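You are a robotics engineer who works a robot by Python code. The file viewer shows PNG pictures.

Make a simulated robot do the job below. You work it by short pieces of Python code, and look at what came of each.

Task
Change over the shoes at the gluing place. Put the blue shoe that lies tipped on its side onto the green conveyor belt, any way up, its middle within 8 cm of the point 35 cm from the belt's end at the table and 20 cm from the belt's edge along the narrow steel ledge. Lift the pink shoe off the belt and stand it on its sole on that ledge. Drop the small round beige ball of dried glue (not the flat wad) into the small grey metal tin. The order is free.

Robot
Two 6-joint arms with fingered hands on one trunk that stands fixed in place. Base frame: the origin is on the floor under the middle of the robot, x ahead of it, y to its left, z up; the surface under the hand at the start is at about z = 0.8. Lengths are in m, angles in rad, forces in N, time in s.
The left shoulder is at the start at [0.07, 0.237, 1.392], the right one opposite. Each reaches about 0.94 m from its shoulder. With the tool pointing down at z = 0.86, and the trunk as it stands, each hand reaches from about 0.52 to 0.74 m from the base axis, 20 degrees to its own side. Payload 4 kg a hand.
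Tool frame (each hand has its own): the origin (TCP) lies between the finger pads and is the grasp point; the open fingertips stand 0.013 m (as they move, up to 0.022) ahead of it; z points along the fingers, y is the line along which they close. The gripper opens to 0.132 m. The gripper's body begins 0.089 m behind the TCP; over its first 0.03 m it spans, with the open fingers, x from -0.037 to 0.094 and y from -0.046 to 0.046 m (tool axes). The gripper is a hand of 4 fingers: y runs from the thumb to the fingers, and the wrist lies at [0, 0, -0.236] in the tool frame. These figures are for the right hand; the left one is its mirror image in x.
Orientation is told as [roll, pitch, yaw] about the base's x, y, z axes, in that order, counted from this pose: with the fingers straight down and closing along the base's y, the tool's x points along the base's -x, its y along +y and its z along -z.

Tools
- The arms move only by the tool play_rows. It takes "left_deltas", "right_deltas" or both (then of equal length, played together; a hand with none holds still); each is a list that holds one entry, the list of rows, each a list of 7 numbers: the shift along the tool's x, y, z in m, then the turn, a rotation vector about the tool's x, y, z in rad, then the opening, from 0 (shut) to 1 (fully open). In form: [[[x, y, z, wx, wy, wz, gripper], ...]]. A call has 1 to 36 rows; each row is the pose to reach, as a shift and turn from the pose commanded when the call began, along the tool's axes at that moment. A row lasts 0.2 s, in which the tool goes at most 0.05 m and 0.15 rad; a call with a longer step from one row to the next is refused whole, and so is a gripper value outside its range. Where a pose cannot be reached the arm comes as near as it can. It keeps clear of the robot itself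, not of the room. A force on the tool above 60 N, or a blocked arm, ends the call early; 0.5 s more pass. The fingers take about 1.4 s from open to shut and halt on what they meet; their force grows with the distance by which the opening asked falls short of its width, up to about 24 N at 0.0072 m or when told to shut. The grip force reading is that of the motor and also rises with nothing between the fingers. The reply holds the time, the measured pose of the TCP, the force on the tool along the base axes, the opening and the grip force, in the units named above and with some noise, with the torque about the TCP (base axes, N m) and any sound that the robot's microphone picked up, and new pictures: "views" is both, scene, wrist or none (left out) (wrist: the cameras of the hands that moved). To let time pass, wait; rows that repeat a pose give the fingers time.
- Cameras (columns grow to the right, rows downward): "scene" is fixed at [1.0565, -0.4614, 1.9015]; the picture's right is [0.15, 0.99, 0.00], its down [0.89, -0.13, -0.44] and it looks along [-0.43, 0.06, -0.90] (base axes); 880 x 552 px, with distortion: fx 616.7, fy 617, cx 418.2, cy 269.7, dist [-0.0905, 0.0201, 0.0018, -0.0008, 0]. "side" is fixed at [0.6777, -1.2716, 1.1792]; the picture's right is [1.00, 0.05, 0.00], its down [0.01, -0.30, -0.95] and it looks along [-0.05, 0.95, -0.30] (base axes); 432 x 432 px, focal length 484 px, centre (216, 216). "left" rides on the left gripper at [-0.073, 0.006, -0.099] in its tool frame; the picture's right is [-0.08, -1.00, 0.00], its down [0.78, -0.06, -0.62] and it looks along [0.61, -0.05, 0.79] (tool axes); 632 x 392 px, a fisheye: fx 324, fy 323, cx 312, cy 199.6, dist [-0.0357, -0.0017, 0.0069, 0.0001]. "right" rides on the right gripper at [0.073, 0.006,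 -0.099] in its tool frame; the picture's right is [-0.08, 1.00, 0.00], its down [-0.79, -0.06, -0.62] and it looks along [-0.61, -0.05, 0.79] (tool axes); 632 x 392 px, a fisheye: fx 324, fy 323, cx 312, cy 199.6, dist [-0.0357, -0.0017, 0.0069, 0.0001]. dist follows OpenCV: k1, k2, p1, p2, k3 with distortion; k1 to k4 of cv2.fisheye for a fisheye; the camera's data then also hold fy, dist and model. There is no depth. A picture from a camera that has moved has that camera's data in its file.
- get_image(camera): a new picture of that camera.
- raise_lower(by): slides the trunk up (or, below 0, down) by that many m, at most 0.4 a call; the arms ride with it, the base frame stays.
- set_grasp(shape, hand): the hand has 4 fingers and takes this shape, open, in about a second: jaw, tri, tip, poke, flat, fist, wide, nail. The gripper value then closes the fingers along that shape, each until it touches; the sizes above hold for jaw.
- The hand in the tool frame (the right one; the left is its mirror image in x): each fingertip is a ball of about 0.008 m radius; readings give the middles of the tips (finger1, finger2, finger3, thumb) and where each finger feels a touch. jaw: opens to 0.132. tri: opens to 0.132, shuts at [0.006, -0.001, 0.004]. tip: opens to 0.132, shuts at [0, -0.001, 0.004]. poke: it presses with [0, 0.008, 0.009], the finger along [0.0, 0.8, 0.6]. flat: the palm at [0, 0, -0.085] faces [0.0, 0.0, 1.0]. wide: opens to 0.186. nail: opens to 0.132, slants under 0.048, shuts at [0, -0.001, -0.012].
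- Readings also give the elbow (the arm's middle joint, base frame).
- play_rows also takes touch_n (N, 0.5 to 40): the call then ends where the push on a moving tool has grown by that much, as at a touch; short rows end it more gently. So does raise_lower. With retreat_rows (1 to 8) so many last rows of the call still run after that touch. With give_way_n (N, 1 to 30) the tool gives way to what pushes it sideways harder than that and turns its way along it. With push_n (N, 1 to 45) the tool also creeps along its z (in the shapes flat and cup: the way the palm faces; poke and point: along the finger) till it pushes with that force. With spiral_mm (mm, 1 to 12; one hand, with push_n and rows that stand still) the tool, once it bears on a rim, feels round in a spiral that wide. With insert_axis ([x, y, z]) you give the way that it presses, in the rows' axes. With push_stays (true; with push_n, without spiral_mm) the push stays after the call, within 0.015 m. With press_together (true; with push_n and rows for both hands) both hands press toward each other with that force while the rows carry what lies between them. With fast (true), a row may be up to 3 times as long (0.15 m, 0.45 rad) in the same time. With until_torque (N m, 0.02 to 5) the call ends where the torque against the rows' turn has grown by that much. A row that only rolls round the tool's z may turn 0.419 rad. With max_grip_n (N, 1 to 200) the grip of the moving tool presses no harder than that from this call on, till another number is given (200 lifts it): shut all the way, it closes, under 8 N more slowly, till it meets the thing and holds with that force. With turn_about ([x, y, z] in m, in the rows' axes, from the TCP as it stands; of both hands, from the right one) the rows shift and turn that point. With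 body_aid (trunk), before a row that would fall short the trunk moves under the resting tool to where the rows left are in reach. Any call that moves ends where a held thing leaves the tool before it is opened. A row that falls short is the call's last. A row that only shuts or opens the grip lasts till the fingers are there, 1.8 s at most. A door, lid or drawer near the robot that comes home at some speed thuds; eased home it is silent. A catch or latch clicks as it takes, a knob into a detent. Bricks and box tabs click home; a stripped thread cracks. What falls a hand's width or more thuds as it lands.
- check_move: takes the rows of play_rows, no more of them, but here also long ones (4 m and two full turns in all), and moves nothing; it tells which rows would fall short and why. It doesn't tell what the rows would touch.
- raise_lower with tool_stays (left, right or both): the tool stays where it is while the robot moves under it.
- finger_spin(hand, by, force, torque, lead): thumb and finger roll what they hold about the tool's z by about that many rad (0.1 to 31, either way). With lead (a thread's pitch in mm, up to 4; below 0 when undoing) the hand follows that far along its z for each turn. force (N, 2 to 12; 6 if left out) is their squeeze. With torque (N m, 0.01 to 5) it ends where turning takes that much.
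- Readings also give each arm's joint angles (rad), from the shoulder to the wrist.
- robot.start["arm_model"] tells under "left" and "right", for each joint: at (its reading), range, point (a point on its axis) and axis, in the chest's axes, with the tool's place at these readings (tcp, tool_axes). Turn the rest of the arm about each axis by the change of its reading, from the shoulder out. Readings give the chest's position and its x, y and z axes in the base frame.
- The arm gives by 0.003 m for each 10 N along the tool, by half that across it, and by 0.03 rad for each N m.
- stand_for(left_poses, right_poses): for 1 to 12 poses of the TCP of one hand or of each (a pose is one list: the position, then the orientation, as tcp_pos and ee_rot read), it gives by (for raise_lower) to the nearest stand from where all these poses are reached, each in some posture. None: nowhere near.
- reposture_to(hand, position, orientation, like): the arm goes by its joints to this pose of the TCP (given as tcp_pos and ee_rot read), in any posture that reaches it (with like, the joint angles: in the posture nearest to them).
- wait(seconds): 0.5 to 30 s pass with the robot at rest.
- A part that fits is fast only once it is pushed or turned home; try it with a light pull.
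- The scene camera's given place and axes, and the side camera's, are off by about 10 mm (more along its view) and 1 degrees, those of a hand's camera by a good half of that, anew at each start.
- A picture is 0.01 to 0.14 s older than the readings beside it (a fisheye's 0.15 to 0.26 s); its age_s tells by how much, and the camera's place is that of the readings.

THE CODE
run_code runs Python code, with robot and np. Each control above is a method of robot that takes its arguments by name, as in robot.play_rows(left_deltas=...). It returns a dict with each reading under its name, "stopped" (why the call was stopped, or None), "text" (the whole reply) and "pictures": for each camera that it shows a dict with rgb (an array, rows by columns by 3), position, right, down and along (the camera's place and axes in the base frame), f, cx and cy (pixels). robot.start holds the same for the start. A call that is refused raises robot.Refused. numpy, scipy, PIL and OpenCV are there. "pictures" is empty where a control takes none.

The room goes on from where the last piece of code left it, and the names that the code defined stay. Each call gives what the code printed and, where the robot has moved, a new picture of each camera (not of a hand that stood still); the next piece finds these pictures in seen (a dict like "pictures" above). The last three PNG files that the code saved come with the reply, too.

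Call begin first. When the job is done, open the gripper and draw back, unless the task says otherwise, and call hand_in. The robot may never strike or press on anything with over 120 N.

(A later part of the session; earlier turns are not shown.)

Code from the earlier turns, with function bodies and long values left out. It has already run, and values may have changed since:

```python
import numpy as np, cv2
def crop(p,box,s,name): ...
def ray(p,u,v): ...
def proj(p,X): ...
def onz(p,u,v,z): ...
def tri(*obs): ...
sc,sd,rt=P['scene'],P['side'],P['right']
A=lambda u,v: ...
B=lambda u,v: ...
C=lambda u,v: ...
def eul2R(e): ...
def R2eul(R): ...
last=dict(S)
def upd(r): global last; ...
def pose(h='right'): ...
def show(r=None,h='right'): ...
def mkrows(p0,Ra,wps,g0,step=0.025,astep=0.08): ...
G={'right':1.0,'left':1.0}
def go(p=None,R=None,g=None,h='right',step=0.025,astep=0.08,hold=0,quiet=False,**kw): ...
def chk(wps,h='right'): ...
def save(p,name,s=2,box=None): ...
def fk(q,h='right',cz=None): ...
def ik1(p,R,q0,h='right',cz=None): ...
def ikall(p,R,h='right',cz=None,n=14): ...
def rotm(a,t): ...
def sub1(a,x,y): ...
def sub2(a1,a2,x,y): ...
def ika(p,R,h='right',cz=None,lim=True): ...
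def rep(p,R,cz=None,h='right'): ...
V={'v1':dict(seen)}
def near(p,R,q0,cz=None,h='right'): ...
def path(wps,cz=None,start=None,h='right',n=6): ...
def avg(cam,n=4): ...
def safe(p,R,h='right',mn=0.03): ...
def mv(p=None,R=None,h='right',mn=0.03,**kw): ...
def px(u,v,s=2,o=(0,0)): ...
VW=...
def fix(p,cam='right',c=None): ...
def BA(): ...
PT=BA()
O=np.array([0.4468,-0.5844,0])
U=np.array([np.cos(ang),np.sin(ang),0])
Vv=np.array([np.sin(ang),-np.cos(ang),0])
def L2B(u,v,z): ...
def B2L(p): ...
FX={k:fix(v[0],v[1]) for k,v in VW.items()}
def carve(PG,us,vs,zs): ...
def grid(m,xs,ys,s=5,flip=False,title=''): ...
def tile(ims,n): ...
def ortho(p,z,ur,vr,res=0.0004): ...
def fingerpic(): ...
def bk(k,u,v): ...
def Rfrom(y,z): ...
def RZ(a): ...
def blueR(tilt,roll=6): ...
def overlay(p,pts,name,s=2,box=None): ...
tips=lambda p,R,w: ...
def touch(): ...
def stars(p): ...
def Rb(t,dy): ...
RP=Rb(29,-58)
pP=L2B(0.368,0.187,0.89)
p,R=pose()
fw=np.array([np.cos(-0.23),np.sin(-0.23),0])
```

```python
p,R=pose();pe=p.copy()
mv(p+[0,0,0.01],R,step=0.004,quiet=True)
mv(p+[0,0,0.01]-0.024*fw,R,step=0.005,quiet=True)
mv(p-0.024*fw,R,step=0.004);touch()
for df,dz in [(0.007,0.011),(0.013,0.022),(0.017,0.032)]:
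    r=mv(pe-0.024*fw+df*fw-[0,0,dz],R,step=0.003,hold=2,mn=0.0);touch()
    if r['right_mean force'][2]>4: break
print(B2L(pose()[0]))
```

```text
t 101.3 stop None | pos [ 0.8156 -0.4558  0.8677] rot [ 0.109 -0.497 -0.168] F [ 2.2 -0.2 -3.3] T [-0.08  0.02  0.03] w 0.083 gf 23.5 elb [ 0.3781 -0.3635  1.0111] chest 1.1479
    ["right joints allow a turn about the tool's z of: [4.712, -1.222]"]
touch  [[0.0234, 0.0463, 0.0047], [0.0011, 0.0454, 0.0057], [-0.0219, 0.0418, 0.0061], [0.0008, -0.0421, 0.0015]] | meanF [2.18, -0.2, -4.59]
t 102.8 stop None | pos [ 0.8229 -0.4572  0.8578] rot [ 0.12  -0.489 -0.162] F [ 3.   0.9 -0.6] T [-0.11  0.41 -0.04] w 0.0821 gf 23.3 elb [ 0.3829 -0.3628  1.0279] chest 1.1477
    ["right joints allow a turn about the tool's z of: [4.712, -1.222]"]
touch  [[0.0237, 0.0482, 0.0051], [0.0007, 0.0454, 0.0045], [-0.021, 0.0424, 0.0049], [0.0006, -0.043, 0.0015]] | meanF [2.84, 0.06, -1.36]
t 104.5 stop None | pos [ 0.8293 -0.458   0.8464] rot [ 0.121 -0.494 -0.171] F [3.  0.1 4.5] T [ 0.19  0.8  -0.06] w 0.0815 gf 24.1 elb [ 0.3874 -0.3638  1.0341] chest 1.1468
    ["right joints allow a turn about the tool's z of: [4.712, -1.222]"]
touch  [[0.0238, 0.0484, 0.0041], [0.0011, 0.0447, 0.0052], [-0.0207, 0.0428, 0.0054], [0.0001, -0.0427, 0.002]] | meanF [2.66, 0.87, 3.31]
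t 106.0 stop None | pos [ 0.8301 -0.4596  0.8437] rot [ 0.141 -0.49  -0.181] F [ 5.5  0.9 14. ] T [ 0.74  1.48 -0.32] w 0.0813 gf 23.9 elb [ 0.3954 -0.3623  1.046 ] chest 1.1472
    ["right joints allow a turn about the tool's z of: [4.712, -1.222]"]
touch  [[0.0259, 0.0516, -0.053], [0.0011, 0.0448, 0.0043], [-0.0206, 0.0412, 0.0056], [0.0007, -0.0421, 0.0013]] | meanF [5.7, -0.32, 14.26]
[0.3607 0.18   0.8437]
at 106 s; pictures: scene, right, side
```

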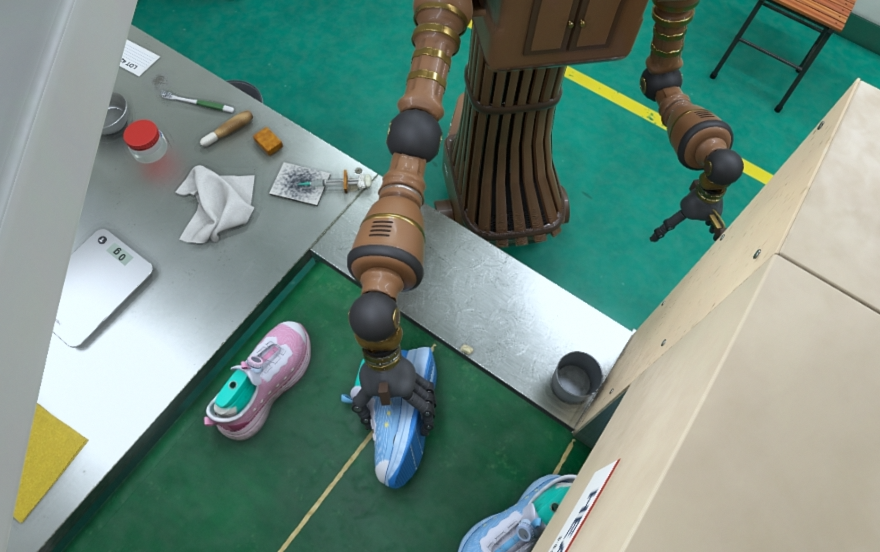

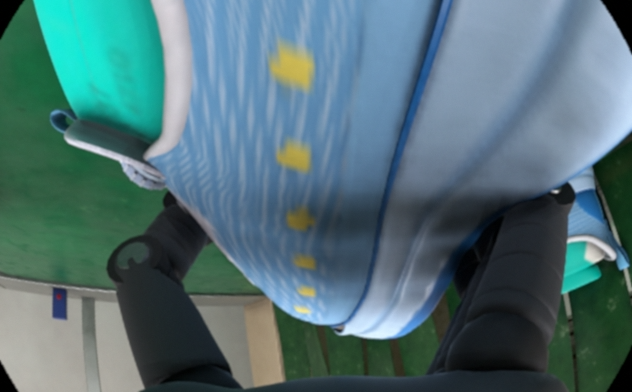

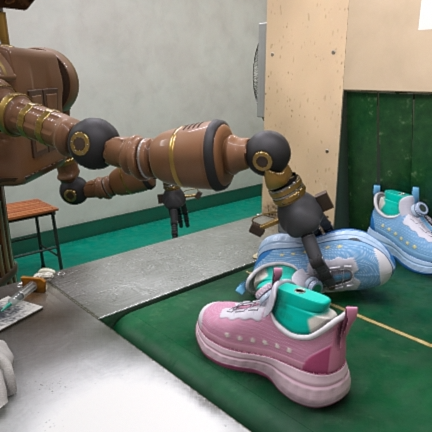

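```python
p,R=pose()
d=R.T@np.array([-0.002,0,0.009])
rows=[[*(d*t),0,0,0,0] for t in (.5,1,1)]
show(upd(robot.play_rows(right_deltas=[[[float(x) for x in r] for r in rows]])))
rows=[[0,0,0,0,0,0,g] for g in (0.58,0.6,0.62,0.64,0.66,0.7,0.75,0.82,0.9,1,1)]
show(upd(robot.play_rows(right_deltas=[rows])));G['right']=1;touch()
p,R=pose()
mv(p+[0,0,0.04]-0.012*fw,R,step=0.008);touch()
mv(p+[0,0,0.12]-0.03*fw,R,step=0.015);touch()
```

```text
t 106.8 stop None | pos [ 0.8284 -0.4591  0.845 ] rot [ 0.13  -0.5   -0.175] F [3.5 2.2 5.6] T [ 0.36  0.86 -0.28] w 0.0813 gf 24.0 elb [ 0.3885 -0.3617  1.0362] chest 1.1486
    ["right joints allow a turn about the tool's z of: [4.712, -1.222]"]
t 112.1 stop None | pos [ 0.828  -0.4592  0.8473] rot [ 0.126 -0.484 -0.179] F [0.5 1.1 0.6] T [-0.01  0.02 -0.06] w 0.1316 gf 0.0 elb [ 0.3876 -0.3591  1.0385] chest 1.1479
    ["right joints allow a turn about the tool's z of: [4.712, -1.222]"]
touch  [[0.0274, 0.0508, -0.0458], -, -, -] | meanF [0.52, -0.12, -0.98]
t 114.3 stop None | pos [ 0.8166 -0.4577  0.8745] rot [ 0.119 -0.532 -0.164] F [-0.4 -0.2 -0.5] T [ 0.03  0.01 -0.01] w 0.1316 gf 0.1 elb [ 0.3719 -0.3717  1.0076] chest 1.1479
    ["right joints allow a turn about the tool's z of: [4.712, -1.222]"]
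touch None | meanF [0.52, -0.12, -0.98]
t 116.2 stop None | pos [ 0.7989 -0.4538  0.9688] rot [ 0.123 -0.48  -0.184] F [-0.4 -0.6  0.2] T [ 0.01 -0.02  0.01] w 0.1316 gf 0.1 elb [ 0.383  -0.3709  1.04  ] chest 1.1479
    ["right joints allow a turn about the tool's z of: [4.538, -1.222]"]
touch None | meanF [0.52, -0.12, -0.98]
at 116 s; pictures: scene, right, side
```

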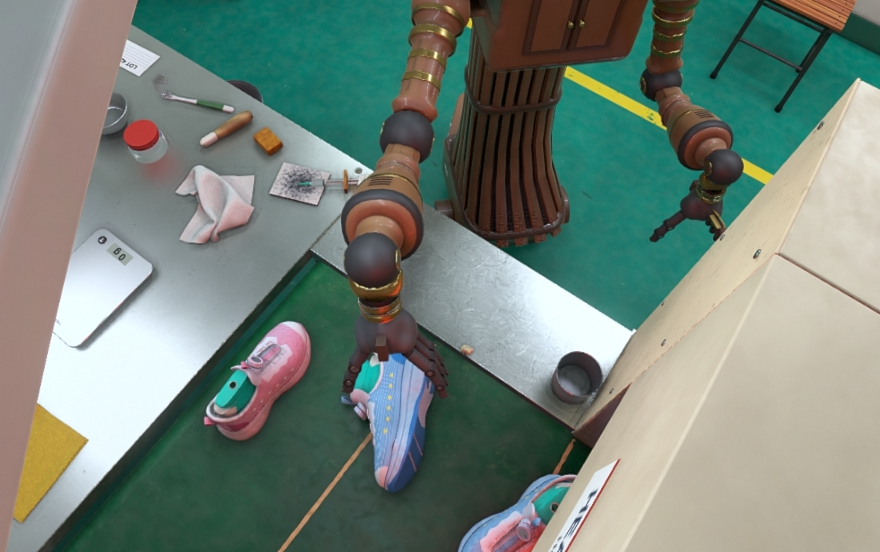

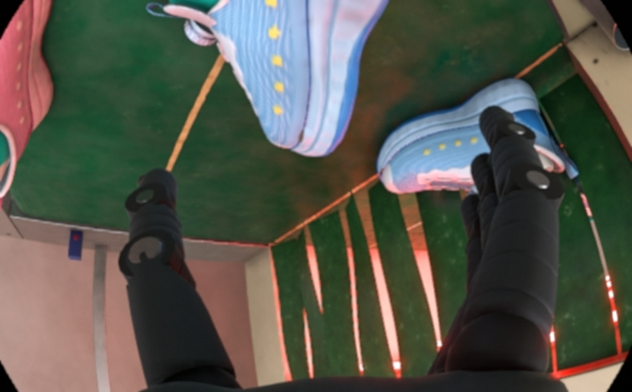

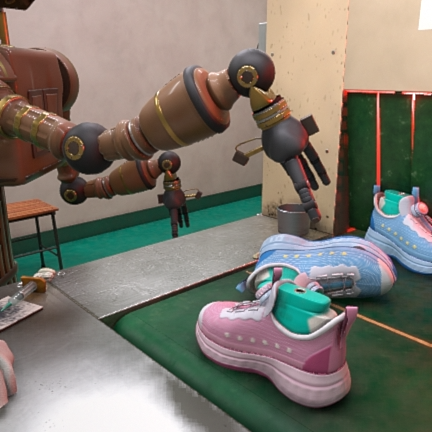

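```python
V['after_blue']=dict(seen)
show(upd(robot.raise_lower(by=0.06)))
W=[([0.74,-0.56,1.02],[0,-0.5,-0.6]),([0.68,-0.63,1.0],[0,-0.45,-0.79]),([0.62,-0.59,0.98],[0,-0.25,-0.79])]
path(W)
mv(*W[0]);V['p0']=avg('right',2)
mv(*W[1]);V['p1']=avg('right',2)
mv(*W[2]);V['p2']=avg('right',2)
save(V['p0'],'a.png',2);save(V['p1'],'b.png',2);save(V['p2'],'c.png',2)
```

```text
t 117.5 stop None | pos [ 0.7991 -0.4537  1.0281] rot [ 0.127 -0.48  -0.184] F [-0.2  0.3 -0.1] T [-0.02  0.03  0.02] w 0.1316 gf 0.0 elb [ 0.3825 -0.3711  1.0986] chest 1.2067
[ 0.74 -0.56  1.02] [ 0.  -0.5 -0.6] margins [0.39 0.38 0.37 0.36 0.35 0.34] q [ 1.02  0.49  0.    1.09  0.14 -1.66 -1.29] elb [ 0.36 -0.41  1.07]
[ 0.68 -0.63  1.  ] [ 0.   -0.45 -0.79] margins [0.33 0.32 0.32 0.31 0.3  0.3 ] q [ 0.93  0.64  0.    1.13  0.23 -1.71 -1.16] elb [ 0.32 -0.45  1.06]
[ 0.62 -0.59  0.98] [ 0.   -0.25 -0.79] margins [0.26 0.21 0.17 0.13 0.1  0.06] q [ 0.81  0.7   0.    1.3   0.42 -1.94 -1.06] elb [ 0.29 -0.47  1.04]
t 119.4 stop None | pos [ 0.7405 -0.5585  1.0211] rot [ 0.006 -0.504 -0.601] F [0.1 0.2 0.1] T [-0.04  0.05  0.02] w 0.1316 gf 0.0 elb [ 0.3562 -0.4063  1.0666] chest 1.2068
    ["right joints allow a turn about the tool's z of: [4.189, -1.571]"]
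t 120.7 stop None | pos [ 0.6789 -0.6324  0.9992] rot [-0.01  -0.452 -0.785] F [ 0.  -0.1  0.5] T [ 0.03  0.04 -0.01] w 0.1316 gf 0.0 elb [ 0.3188 -0.4516  1.0601] chest 1.2063
    ["right joints allow a turn about the tool's z of: [4.014, -1.745]"]
t 122.0 stop None | pos [ 0.6211 -0.5872  0.9814] rot [ 0.008 -0.25  -0.79 ] F [ 0.9 -0.4  0. ] T [-0.02  0.01  0.03] w 0.1316 gf 0.1 elb [ 0.2904 -0.4667  1.0437] chest 1.2063
    ["right joints allow a turn about the tool's z of: [4.014, -1.92]"]
at 122 s; pictures: scene, right, left, side, a.png, b.png, c.png
```

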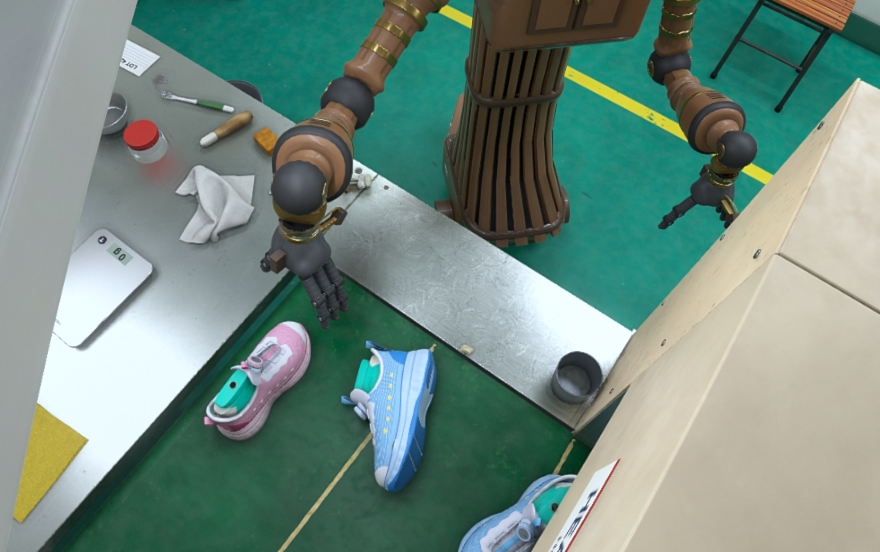

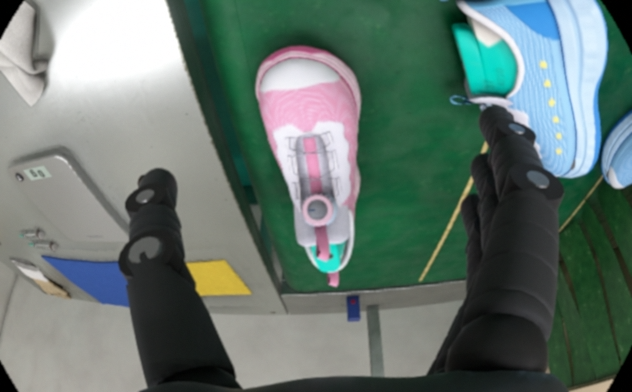

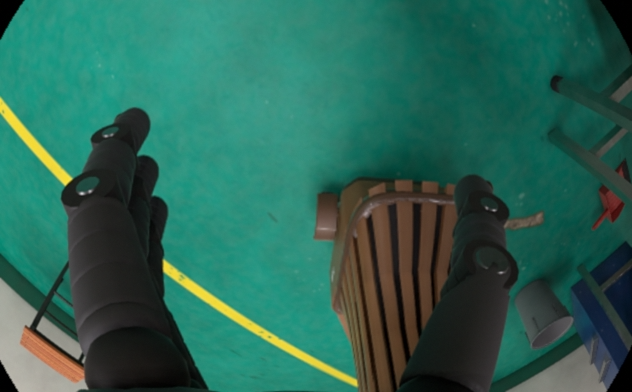

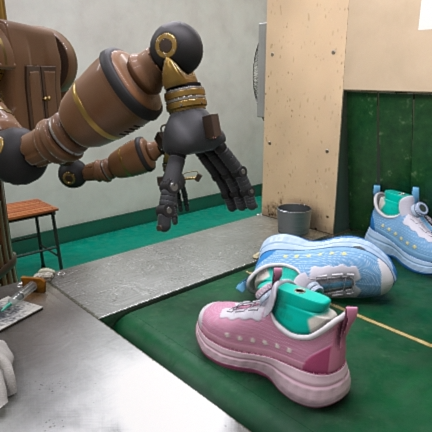

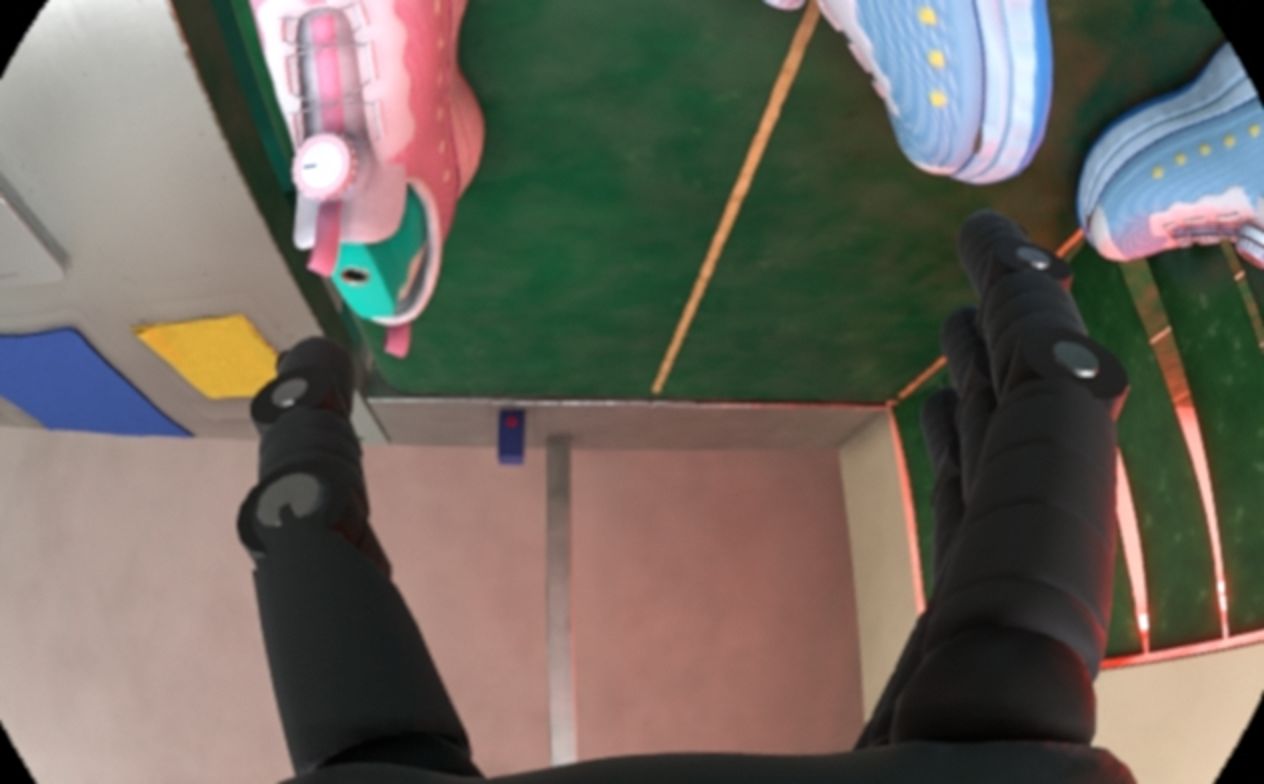

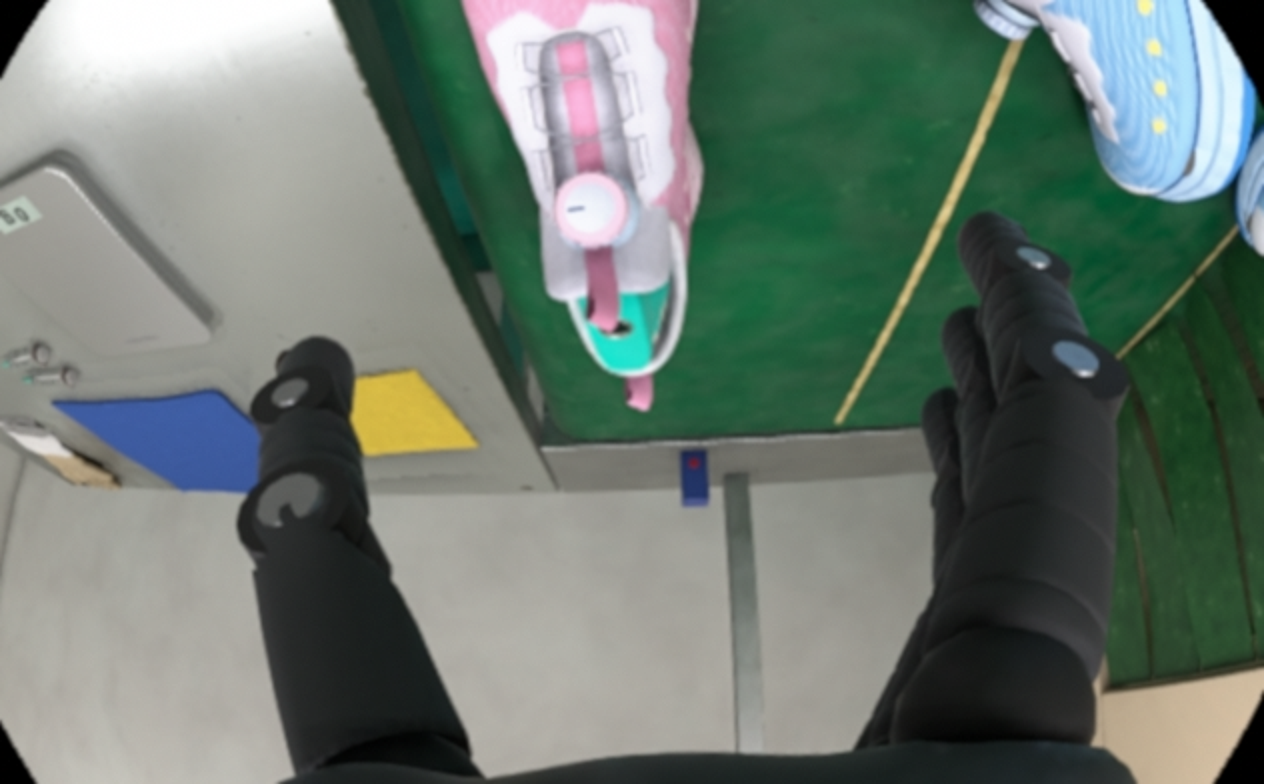

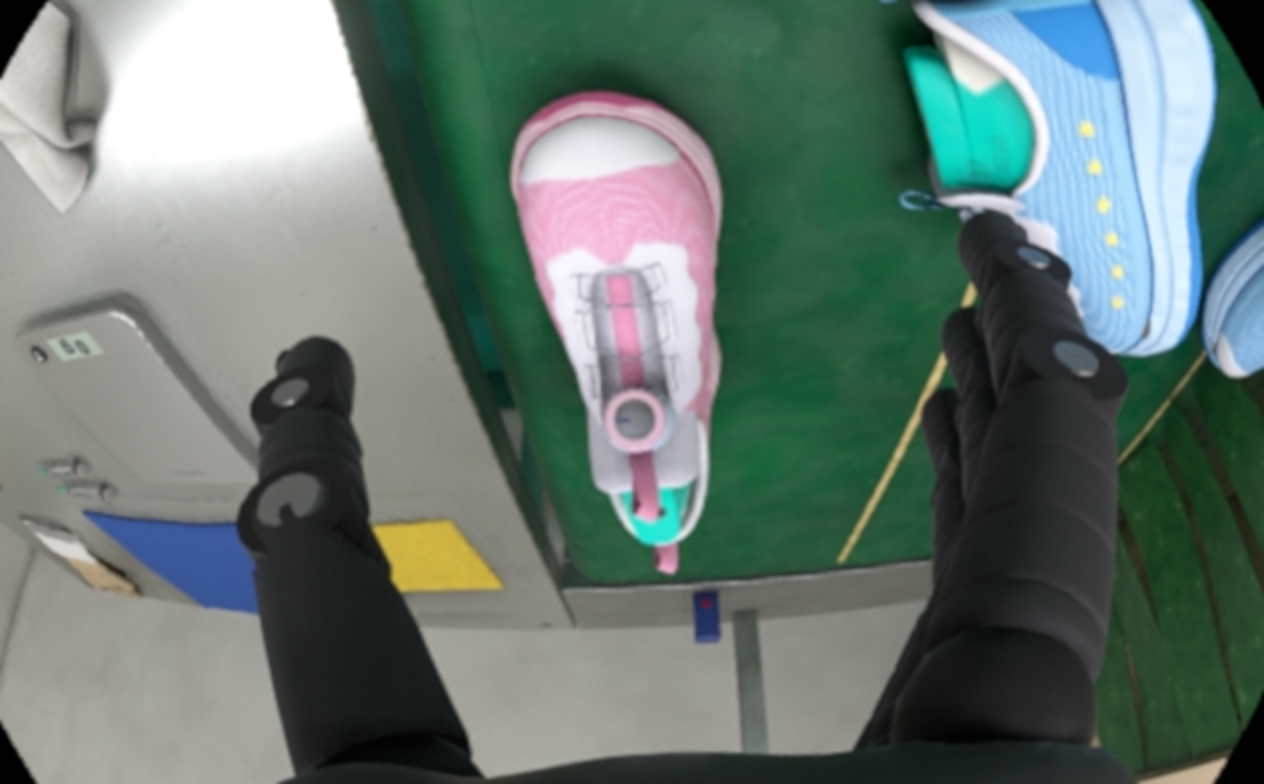

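```python
for k in ('p0','p1','p2'): VW[k]=(V[k],'right',2,(0,0));FX[k]=fix(V[k])
VW['scp']=(sc,'scene',6,(180,300));FX['scp']=FX['sc']
def T(**o):
    X,e=tri(*[bk(k,*x) for k,x in o.items()]);return B2L(X),e
print('dial',T(p0=(322,165),p1=(590,208),p2=(634,419),scp=(452,358),v2=(42,408)))
print('hole',T(p0=(354,275),p1=(621,328),scp=(316,510),sd=(900,421)))
print('tongue tab',T(p0=(321,270),p1=(603,325),p2=(649,517),scp=(385,385),sd=(835,355)))
print('heel tab',T(p0=(398,353),p1=(640,406),p2=(667,570),scp=(160,725),sd=(1055,474)))
print('lace front',T(p0=(324,13),p1=(571,43),p2=(620,277),scp=(575,285)))
for i,(a,b) in enumerate(zip([(447,658),(492,606),(538,554),(586,511),(631,467),(675,416)],[(442,176),(442,147),(441,114),(440,78),(439,42),(437,5)])): print('starR',T(scp=a,p0=b))
for a in [(868,601),(832,590),(796,579),(758,570),(720,563),(681,554)]:
    o,d=ray(*bk('sd',*a));t=(0.092-(o-O)@U)/(d@U);print('starL',B2L(o+d*t))
print('toe',B2L(onz(*bk('p2',600,100),0.835)),B2L(onz(*bk('scp',715,138),0.835)))
tile([ortho(FX['p2'],0.84,(0.02,0.24),(0.10,0.42),0.0005),ortho(FX['p1'],0.85,(0.02,0.24),(0.10,0.42),0.0005),ortho(FX['sc'],0.80,(0.02,0.24),(0.10,0.42),0.0005)],3).save('a.png')
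s2=fix(avg('scene',2),'scene')
ortho(s2,0.825,(-0.1,0.7),(-0.3,0.5),0.0008).save('b.png')
```

```text
dial (array([0.1122, 0.2515, 0.8955]), [0.0034, 0.0021, 0.0008, 0.003, 0.003])
hole (array([0.1184, 0.3066, 0.9137]), [0.0023, 0.0008, 0.0024, 0.0008])
tongue tab (array([0.1163, 0.2717, 0.9332]), [0.0026, 0.0021, 0.0014, 0.0018, 0.0009])
heel tab (array([0.1247, 0.3762, 0.9148]), [0.0037, 0.0017, 0.0014, 0.0014, 0.001])
lace front (array([0.1101, 0.2076, 0.854 ]), [0.0031, 0.0014, 0.0009, 0.0029])
starR (array([0.1512, 0.3134, 0.8479]), [0.0008, 0.0008])
starR (array([0.1519, 0.2941, 0.847 ]), [0.0016, 0.0016])
starR (array([0.1523, 0.2743, 0.8451]), [0.0022, 0.0022])
starR (array([0.1531, 0.2557, 0.8407]), [0.0017, 0.0017])
starR (array([0.1537, 0.2374, 0.8376]), [0.0014, 0.0014])
starR (array([0.154 , 0.2176, 0.8377]), [0.0015, 0.0015])
starL [0.092  0.3147 0.8446]
starL [0.092  0.2954 0.8407]
starL [0.092  0.275  0.8365]
starL [0.092  0.2524 0.8307]
starL [0.092  0.2284 0.8234]
starL [0.092  0.2023 0.8165]
toe [0.1091 0.1331 0.835 ] [0.1028 0.1428 0.835 ]
at 122 s; pictures: a.png, b.png
```

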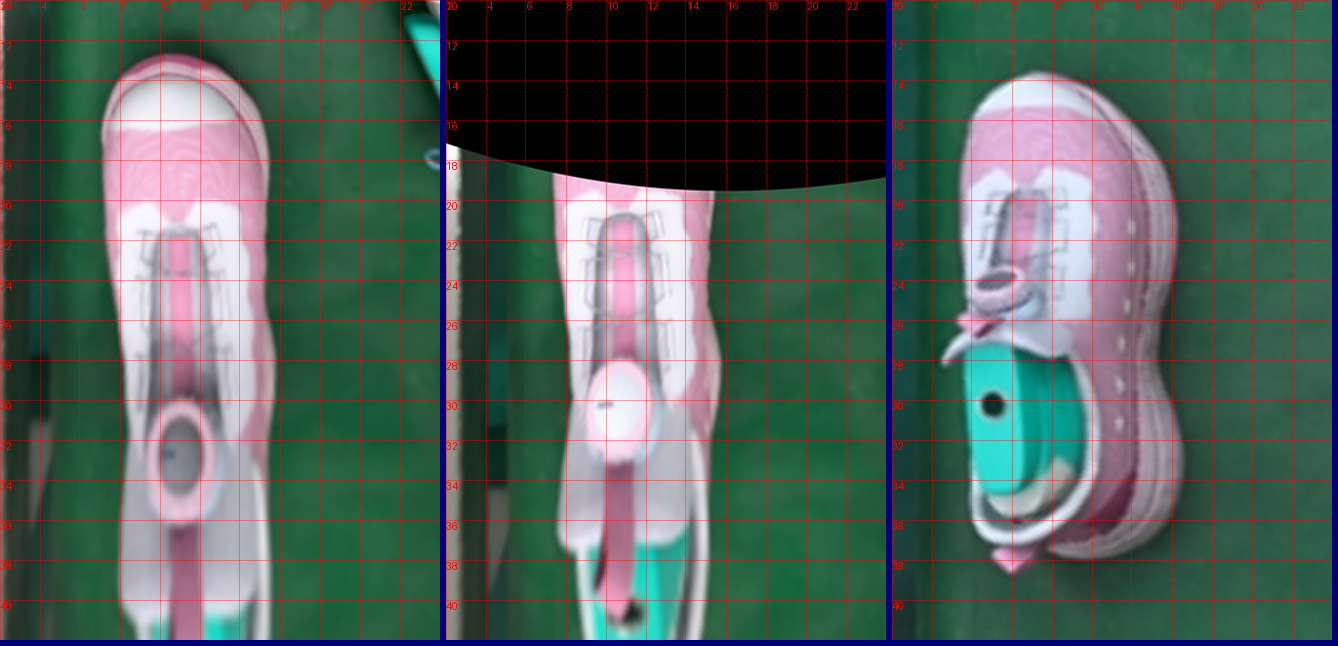

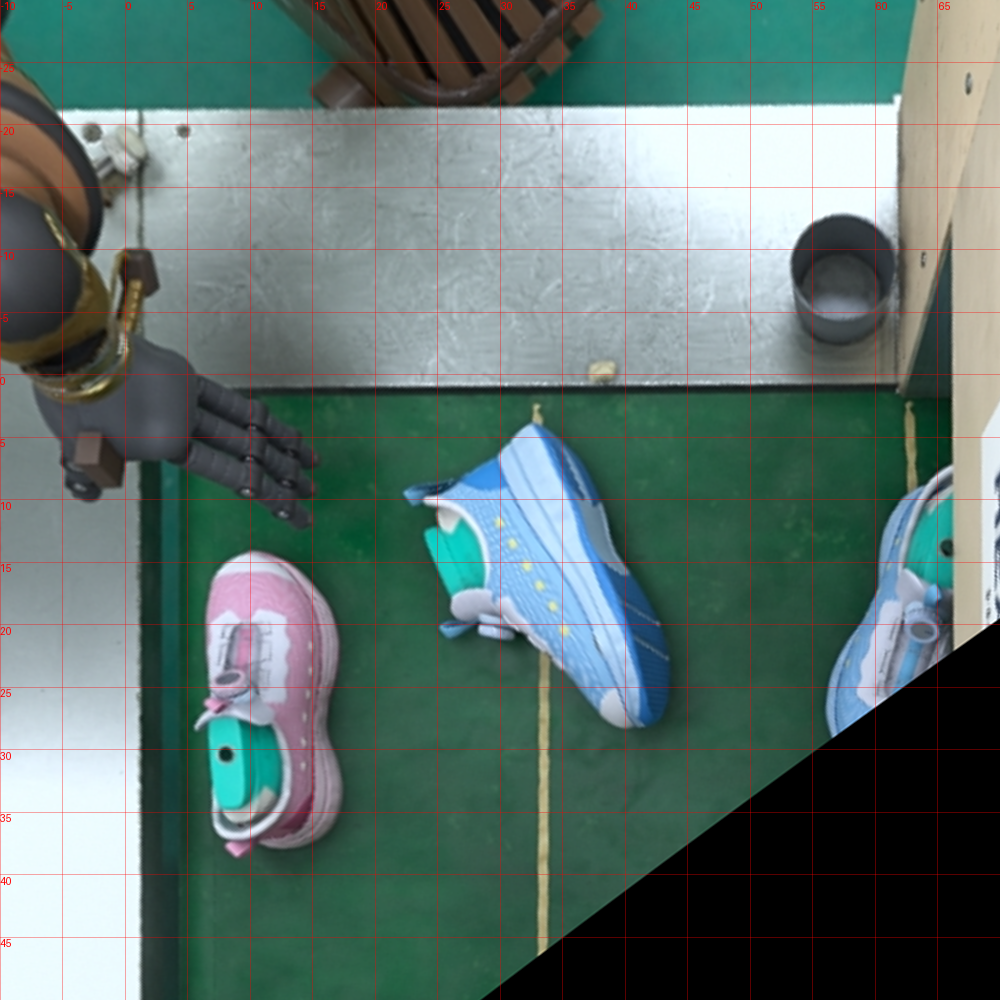

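```python
def ystars(p,box,amin=3):
    im=p['rgb'].astype(float);m=((im[...,1]-im[...,2]>8)&(im[...,0]>150)&(im[...,1]>170)).astype(np.uint8)
    mm=np.zeros_like(m);mm[box[1]:box[3],box[0]:box[2]]=1
    n,l,st,c=cv2.connectedComponentsWithStats(m*mm);return np.array([c[i] for i in range(1,n) if st[i,4]>=amin]).round(1)
a=ystars(s2,(378,365,402,440));print(a)
b=[(1087,129),(1095,167),(1103,205),(1112,239),(1117,272),(1118,302)]
new=np.array([tri((s2,*x),bk('p2',*y))[0] for x,y in zip(a,b)]);print(np.array([B2L(x) for x in new]))
old=np.array([PT['s%d'%i] for i in range(1,7)])
def ang2(s): d=s[-1]-s[0];return np.arctan2(d[1],d[0])
def carry(new):
    Q=RZ(ang2(new)-ang2(old));return lambda u,v,z: B2L(new.mean(0)+Q@(L2B(u,v,z)-old.mean(0)))
cf=carry(new);print('turn',np.degrees(ang2(new)-ang2(old)))
print('box middle',cf(0.202,-0.16,0.84),'com',cf(0.184,-0.168,0.835),'heel',cf(0.08,-0.168,0.83))
tile([ortho(FX['t3'],0.76,(-0.04,0.14),(-0.04,0.2),0.0004),ortho(FX['p2'],0.76,(-0.04,0.14),(0.06,0.3),0.0004),ortho(FX['t4'],0.785,(-0.04,0.14),(-0.04,0.2),0.0004)],3).save('a.png')
```

```text
[[391.  374.8]
 [390.  385.5]
 [389.  396.8]
 [388.2 407.5]
 [387.2 418.5]
 [384.6 430.4]]
[[0.3058 0.1249 0.8573]
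 [0.3162 0.1416 0.8593]
 [0.3274 0.1591 0.8623]
 [0.3385 0.1751 0.8665]
 [0.3489 0.1918 0.8703]
 [0.3583 0.2101 0.8728]]
turn -58.5455414355226
box middle [0.3454 0.1785 0.8354] com [0.3428 0.1589 0.8304] heel [0.2885 0.0702 0.8254]
at 122 s; pictures: a.png
```

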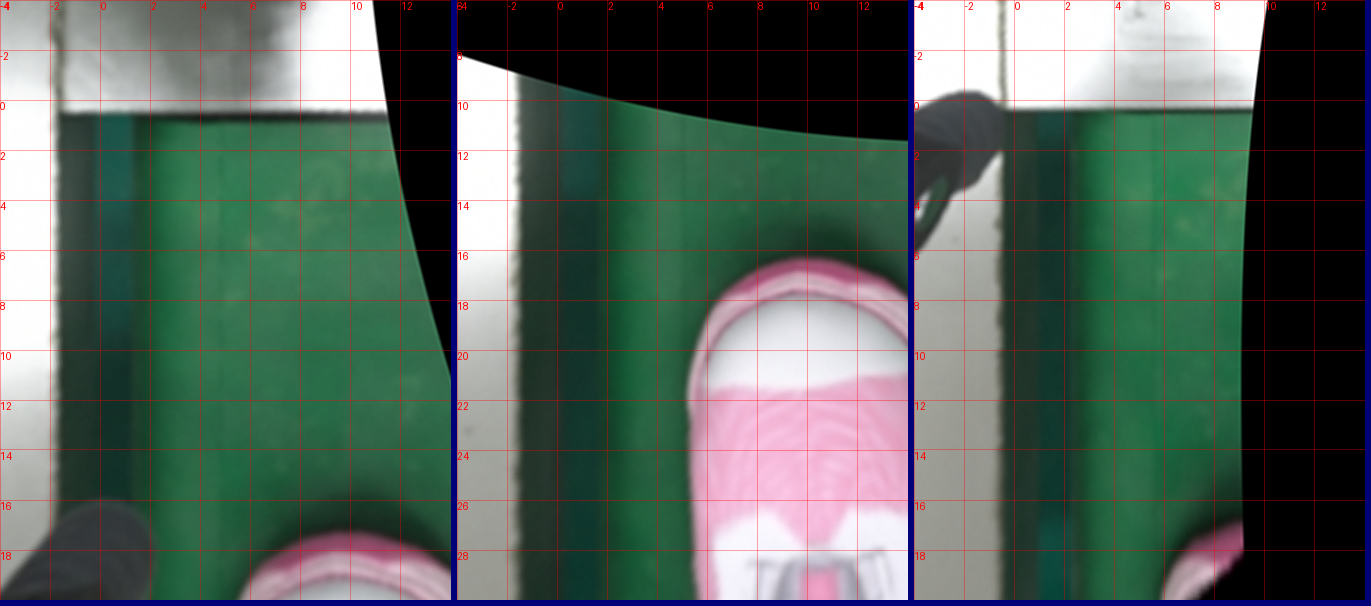

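```python
dL=np.array([0.62,0.785]);dB=U*dL[0]+Vv*dL[1];yaw=np.arctan2(dB[1],dB[0])
Rn=eul2R([0,-0.38,yaw]);pc=L2B(0.279,0.077,0.822)
ps=pc-0.052*dB-0.008*Rn[:,1]
print(B2L(ps));path([(ps+[0,0,0.12],Rn),(ps,Rn),(ps+0.065*dB,Rn)])
mv(ps+[0,0,0.12],Rn);go(g=0.0,hold=3)
mv(ps,Rn,step=0.008,touch_n=4);touch()
```

```text
[0.2405 0.0411 0.822 ]
[ 0.647 -0.445  0.942] [ 0.   -0.38 -0.12] margins [0.07 0.09 0.11 0.12 0.14 0.16] q [ 0.61  0.55  0.    1.61  0.51 -1.85 -1.44] elb [ 0.27 -0.43  0.98]
[ 0.647 -0.445  0.822] [ 0.   -0.38 -0.12] margins [0.2  0.25 0.29 0.33 0.38 0.42] q [ 0.45  0.5   0.    1.51  0.45 -1.58 -1.48] elb [ 0.23 -0.41  0.94]
[ 0.7116 -0.4531  0.822 ] [ 0.   -0.38 -0.12] margins [0.43 0.44 0.46 0.47 0.49 0.51] q [ 0.66  0.41  0.    1.2   0.35 -1.5  -1.6 ] elb [ 0.3  -0.38  0.97]
t 124.1 stop None | pos [ 0.6467 -0.4458  0.9405] rot [-0.003 -0.37  -0.128] F [0.4 0.  1. ] T [-0.03  0.02  0.01] w 0.1316 gf 0.1 elb [ 0.2729 -0.4232  0.9745] chest 1.2063
    ["right joints allow a turn about the tool's z of: [4.363, -1.571]"]
t 130.0 stop None | pos [ 0.6468 -0.4463  0.9408] rot [-0.001 -0.369 -0.132] F [-0.5  0.7  0.5] T [0.02 0.04 0.04] w 0.0 gf 23.8 elb [ 0.2738 -0.4217  0.9783] chest 1.2063
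    ["right joints allow a turn about the tool's z of: [4.363, -1.571]"]
t 135.7 stop None | pos [ 0.6477 -0.4463  0.8232] rot [-0.002 -0.383 -0.115] F [-0.7 -0.4  0.7] T [-0.01 -0.02  0.  ] w 0.0 gf 24.3 elb [ 0.2337 -0.4096  0.936 ] chest 1.2063
    ["right joints allow a turn about the tool's z of: [4.363, -1.396]"]
touch None | meanF [0.11, 0.06, -0.17]
at 136 s; pictures: scene, right, side
```

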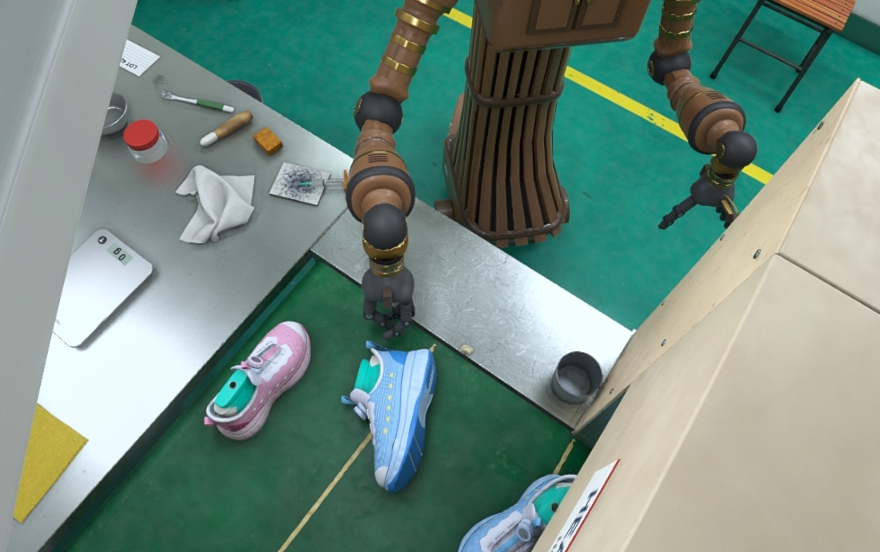

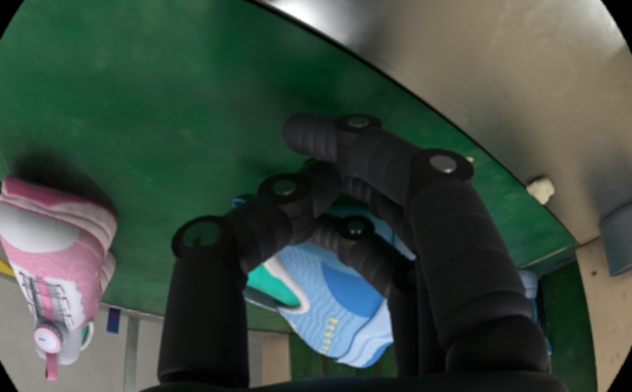

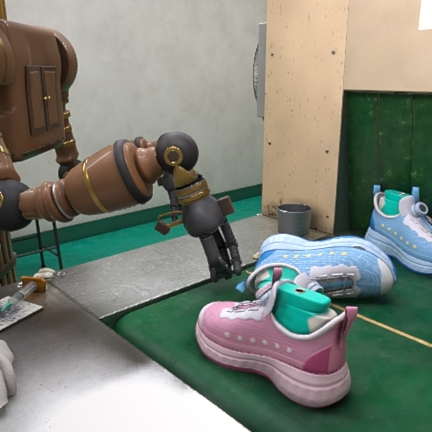

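```python
go(g=0.04,hold=3,quiet=True);print(last['right_fingertips'])
mv(ps+0.035*dB,Rn,step=0.003,touch_n=2.5);touch()
pc0=pose()[0];print('contact after',(pc0-ps)@dB)
```

```text
[[0.024, 0.0112, 0.0049], [-0.0003, 0.01, 0.0055], [-0.0231, 0.0096, 0.005], [-0.0005, -0.012, 0.0041]]
t 141.8 stop stopped in row 8 (right hand): the force on the tool changed by as much as was asked; the commanded pose now lies on the row's line, as far along as the tool got | pos [ 0.6646 -0.4476  0.8227] rot [-0.002 -0.382 -0.122] F [-0.4 -0.2 -1.4] T [0.02 0.   0.03] w 0.0049 gf 0.1 elb [ 0.2486 -0.4011  0.9431] chest 1.2063
    ["right joints allow a turn about the tool's z of: [4.538, -1.396]", "stopped in row 8 (right hand): the force on the tool changed by as much as was asked; the commanded pose now lies on the row's line, as far along as the tool got"]
touch  [-, -, [-0.0288, 0.0086, 0.0102], -] | meanF [-0.09, 0.09, -0.03]
contact after 0.017754551637745402
at 142 s; pictures: scene, right, side
```

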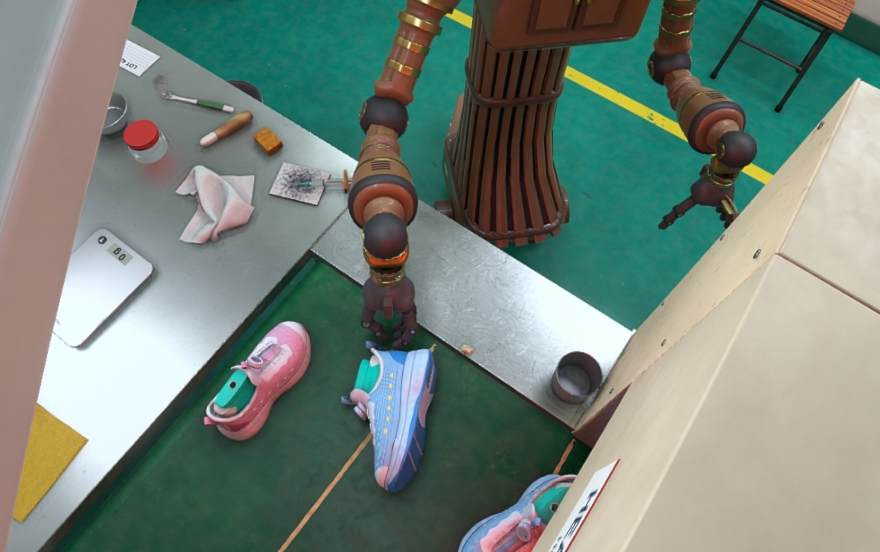

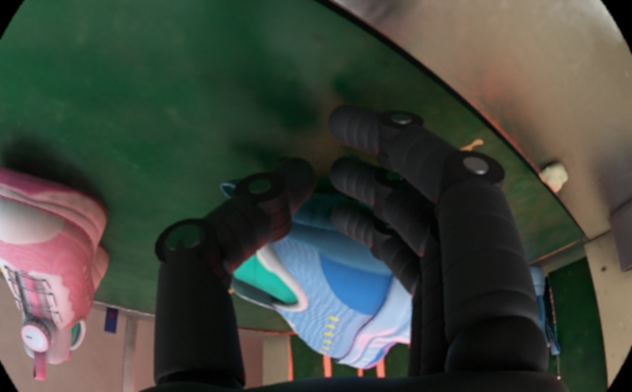

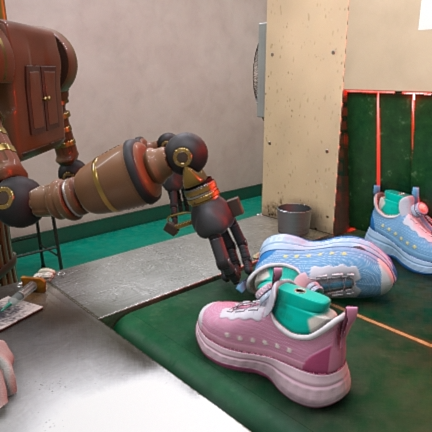

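```python
mv(pc0+0.024*dB,Rn,step=0.003,touch_n=18);touch();print((pose()[0]-pc0)@dB)
```

```text
t 143.9 stop None | pos [ 0.6854 -0.4507  0.8216] rot [-0.001 -0.379 -0.122] F [-7.   0.9 -1.3] T [0.04 0.03 0.06] w 0.005 gf 0.0 elb [ 0.2705 -0.3918  0.9481] chest 1.2063
    ["right joints allow a turn about the tool's z of: [4.538, -1.396]"]
touch  [-, -, [-0.0282, 0.0103, 0.0134], -] | meanF [-0.09, 0.09, -0.03]
0.021030653895518923
at 144 s; pictures: scene, right, side
```

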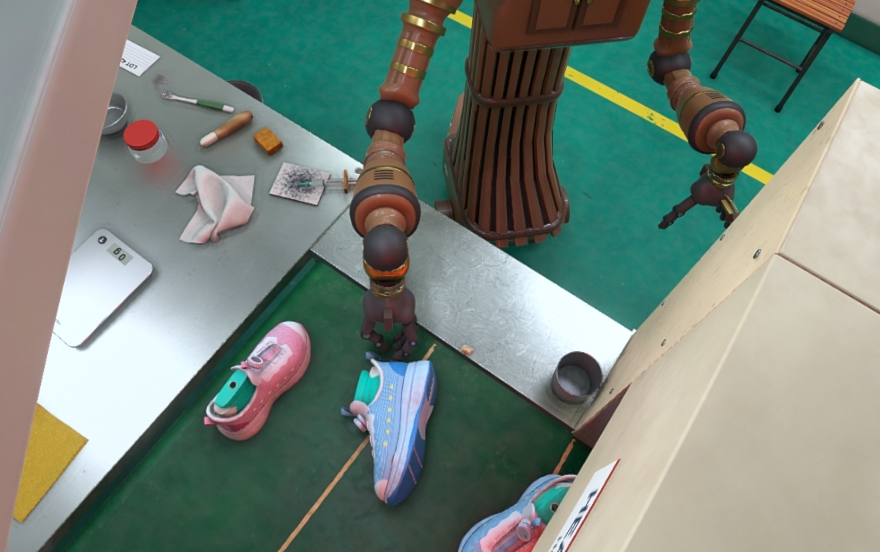

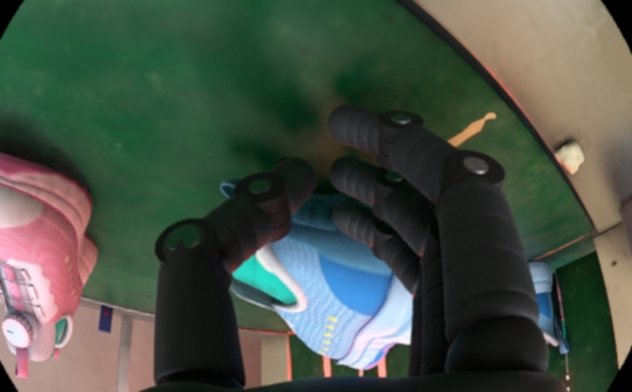

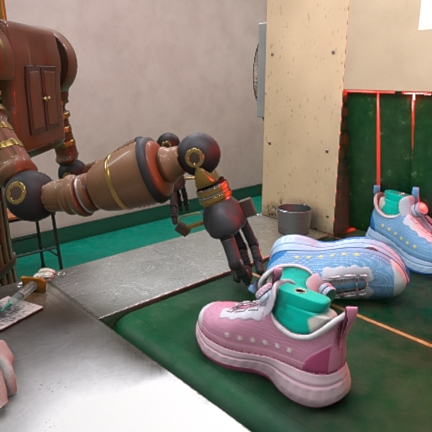

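```python
mv(pc0+0.044*dB,Rn,step=0.003,touch_n=12)
mv(pc0+0.015*dB,Rn,step=0.008,quiet=True)
mv(pc0+0.01*dB+[0,0,0.11],Rn,quiet=True)
show(upd(robot.raise_lower(by=0.06)))
r=upd(robot.set_grasp(shape='tip',hand='right'));G['right']=1;print(r['right_fingertips'])
ball=PT['ball']
for yw in (0.78,-0.79,-2.36,0):
    rep(ball+[0,0,0.005],[0,0,yw]);rep(ball+[0,0,0.09],[0,0,yw])
```

```text
t 145.9 stop None | pos [ 0.7086 -0.4527  0.8232] rot [-0.001 -0.379 -0.122] F [-5.3  1.  -0.8] T [0.02 0.08 0.08] w 0.0048 gf 0.0 elb [ 0.2954 -0.3802  0.9615] chest 1.2063
    ["right joints allow a turn about the tool's z of: [4.538, -1.396]"]
t 149.8 stop None | pos [ 0.6744 -0.4516  0.9915] rot [-0.002 -0.381 -0.122] F [ 0.8  0.7 -1. ] T [ 0.   -0.03 -0.01] w 0.0051 gf 0.1 elb [ 0.2865 -0.4094  1.0408] chest 1.2661
[[0.0231, 0.0996, -0.0095], [0.0003, 0.0724, 0.0058], [-0.0229, 0.097, -0.0073], [0.0003, -0.0708, 0.0048]]
[ 0.7067 -0.3106  0.8028] [0.   0.   0.78] None 
     [ 0.89  0.12  0.    0.7   0.07 -1.59 -2.44] mg 0.42 elb [ 0.37 -0.28  1.07]
[ 0.7067 -0.3106  0.8878] [0.   0.   0.78] None 
     [ 0.9   0.12  0.    0.91  0.08 -1.82 -2.43] mg 0.19 elb [ 0.37 -0.28  1.07]
[ 0.7067 -0.3106  0.8028] [ 0.    0.   -0.79] None 
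     [ 0.89  0.12  0.    0.7   0.07 -1.59 -0.87] mg 0.42 elb [ 0.37 -0.28  1.07]
[ 0.7067 -0.3106  0.8878] [ 0.    0.   -0.79] None 
     [ 0.9   0.12  0.    0.91  0.08 -1.82 -0.86] mg 0.19 elb [ 0.37 -0.28  1.07]
[ 0.7067 -0.3106  0.8028] [ 0.    0.   -2.36] None 
     [ 0.89  0.12  0.    0.7   0.07 -1.59  0.7 ] mg 0.42 elb [ 0.37 -0.28  1.07]
[ 0.7067 -0.3106  0.8878] [ 0.    0.   -2.36] None 
     [ 0.9   0.12  0.    0.91  0.08 -1.82  0.71] mg 0.19 elb [ 0.37 -0.28  1.07]
[ 0.7067 -0.3106  0.8028] [0. 0. 0.] None 
     [ 0.89  0.12  0.    0.7   0.07 -1.59 -1.66] mg 0.42 elb [ 0.37 -0.28  1.07]
[ 0.7067 -0.3106  0.8878] [0. 0. 0.] None 
     [ 0.9   0.12  0.    0.91  0.08 -1.82 -1.65] mg 0.19 elb [ 0.37 -0.28  1.07]
at 151 s; pictures: scene, right, left, side
```

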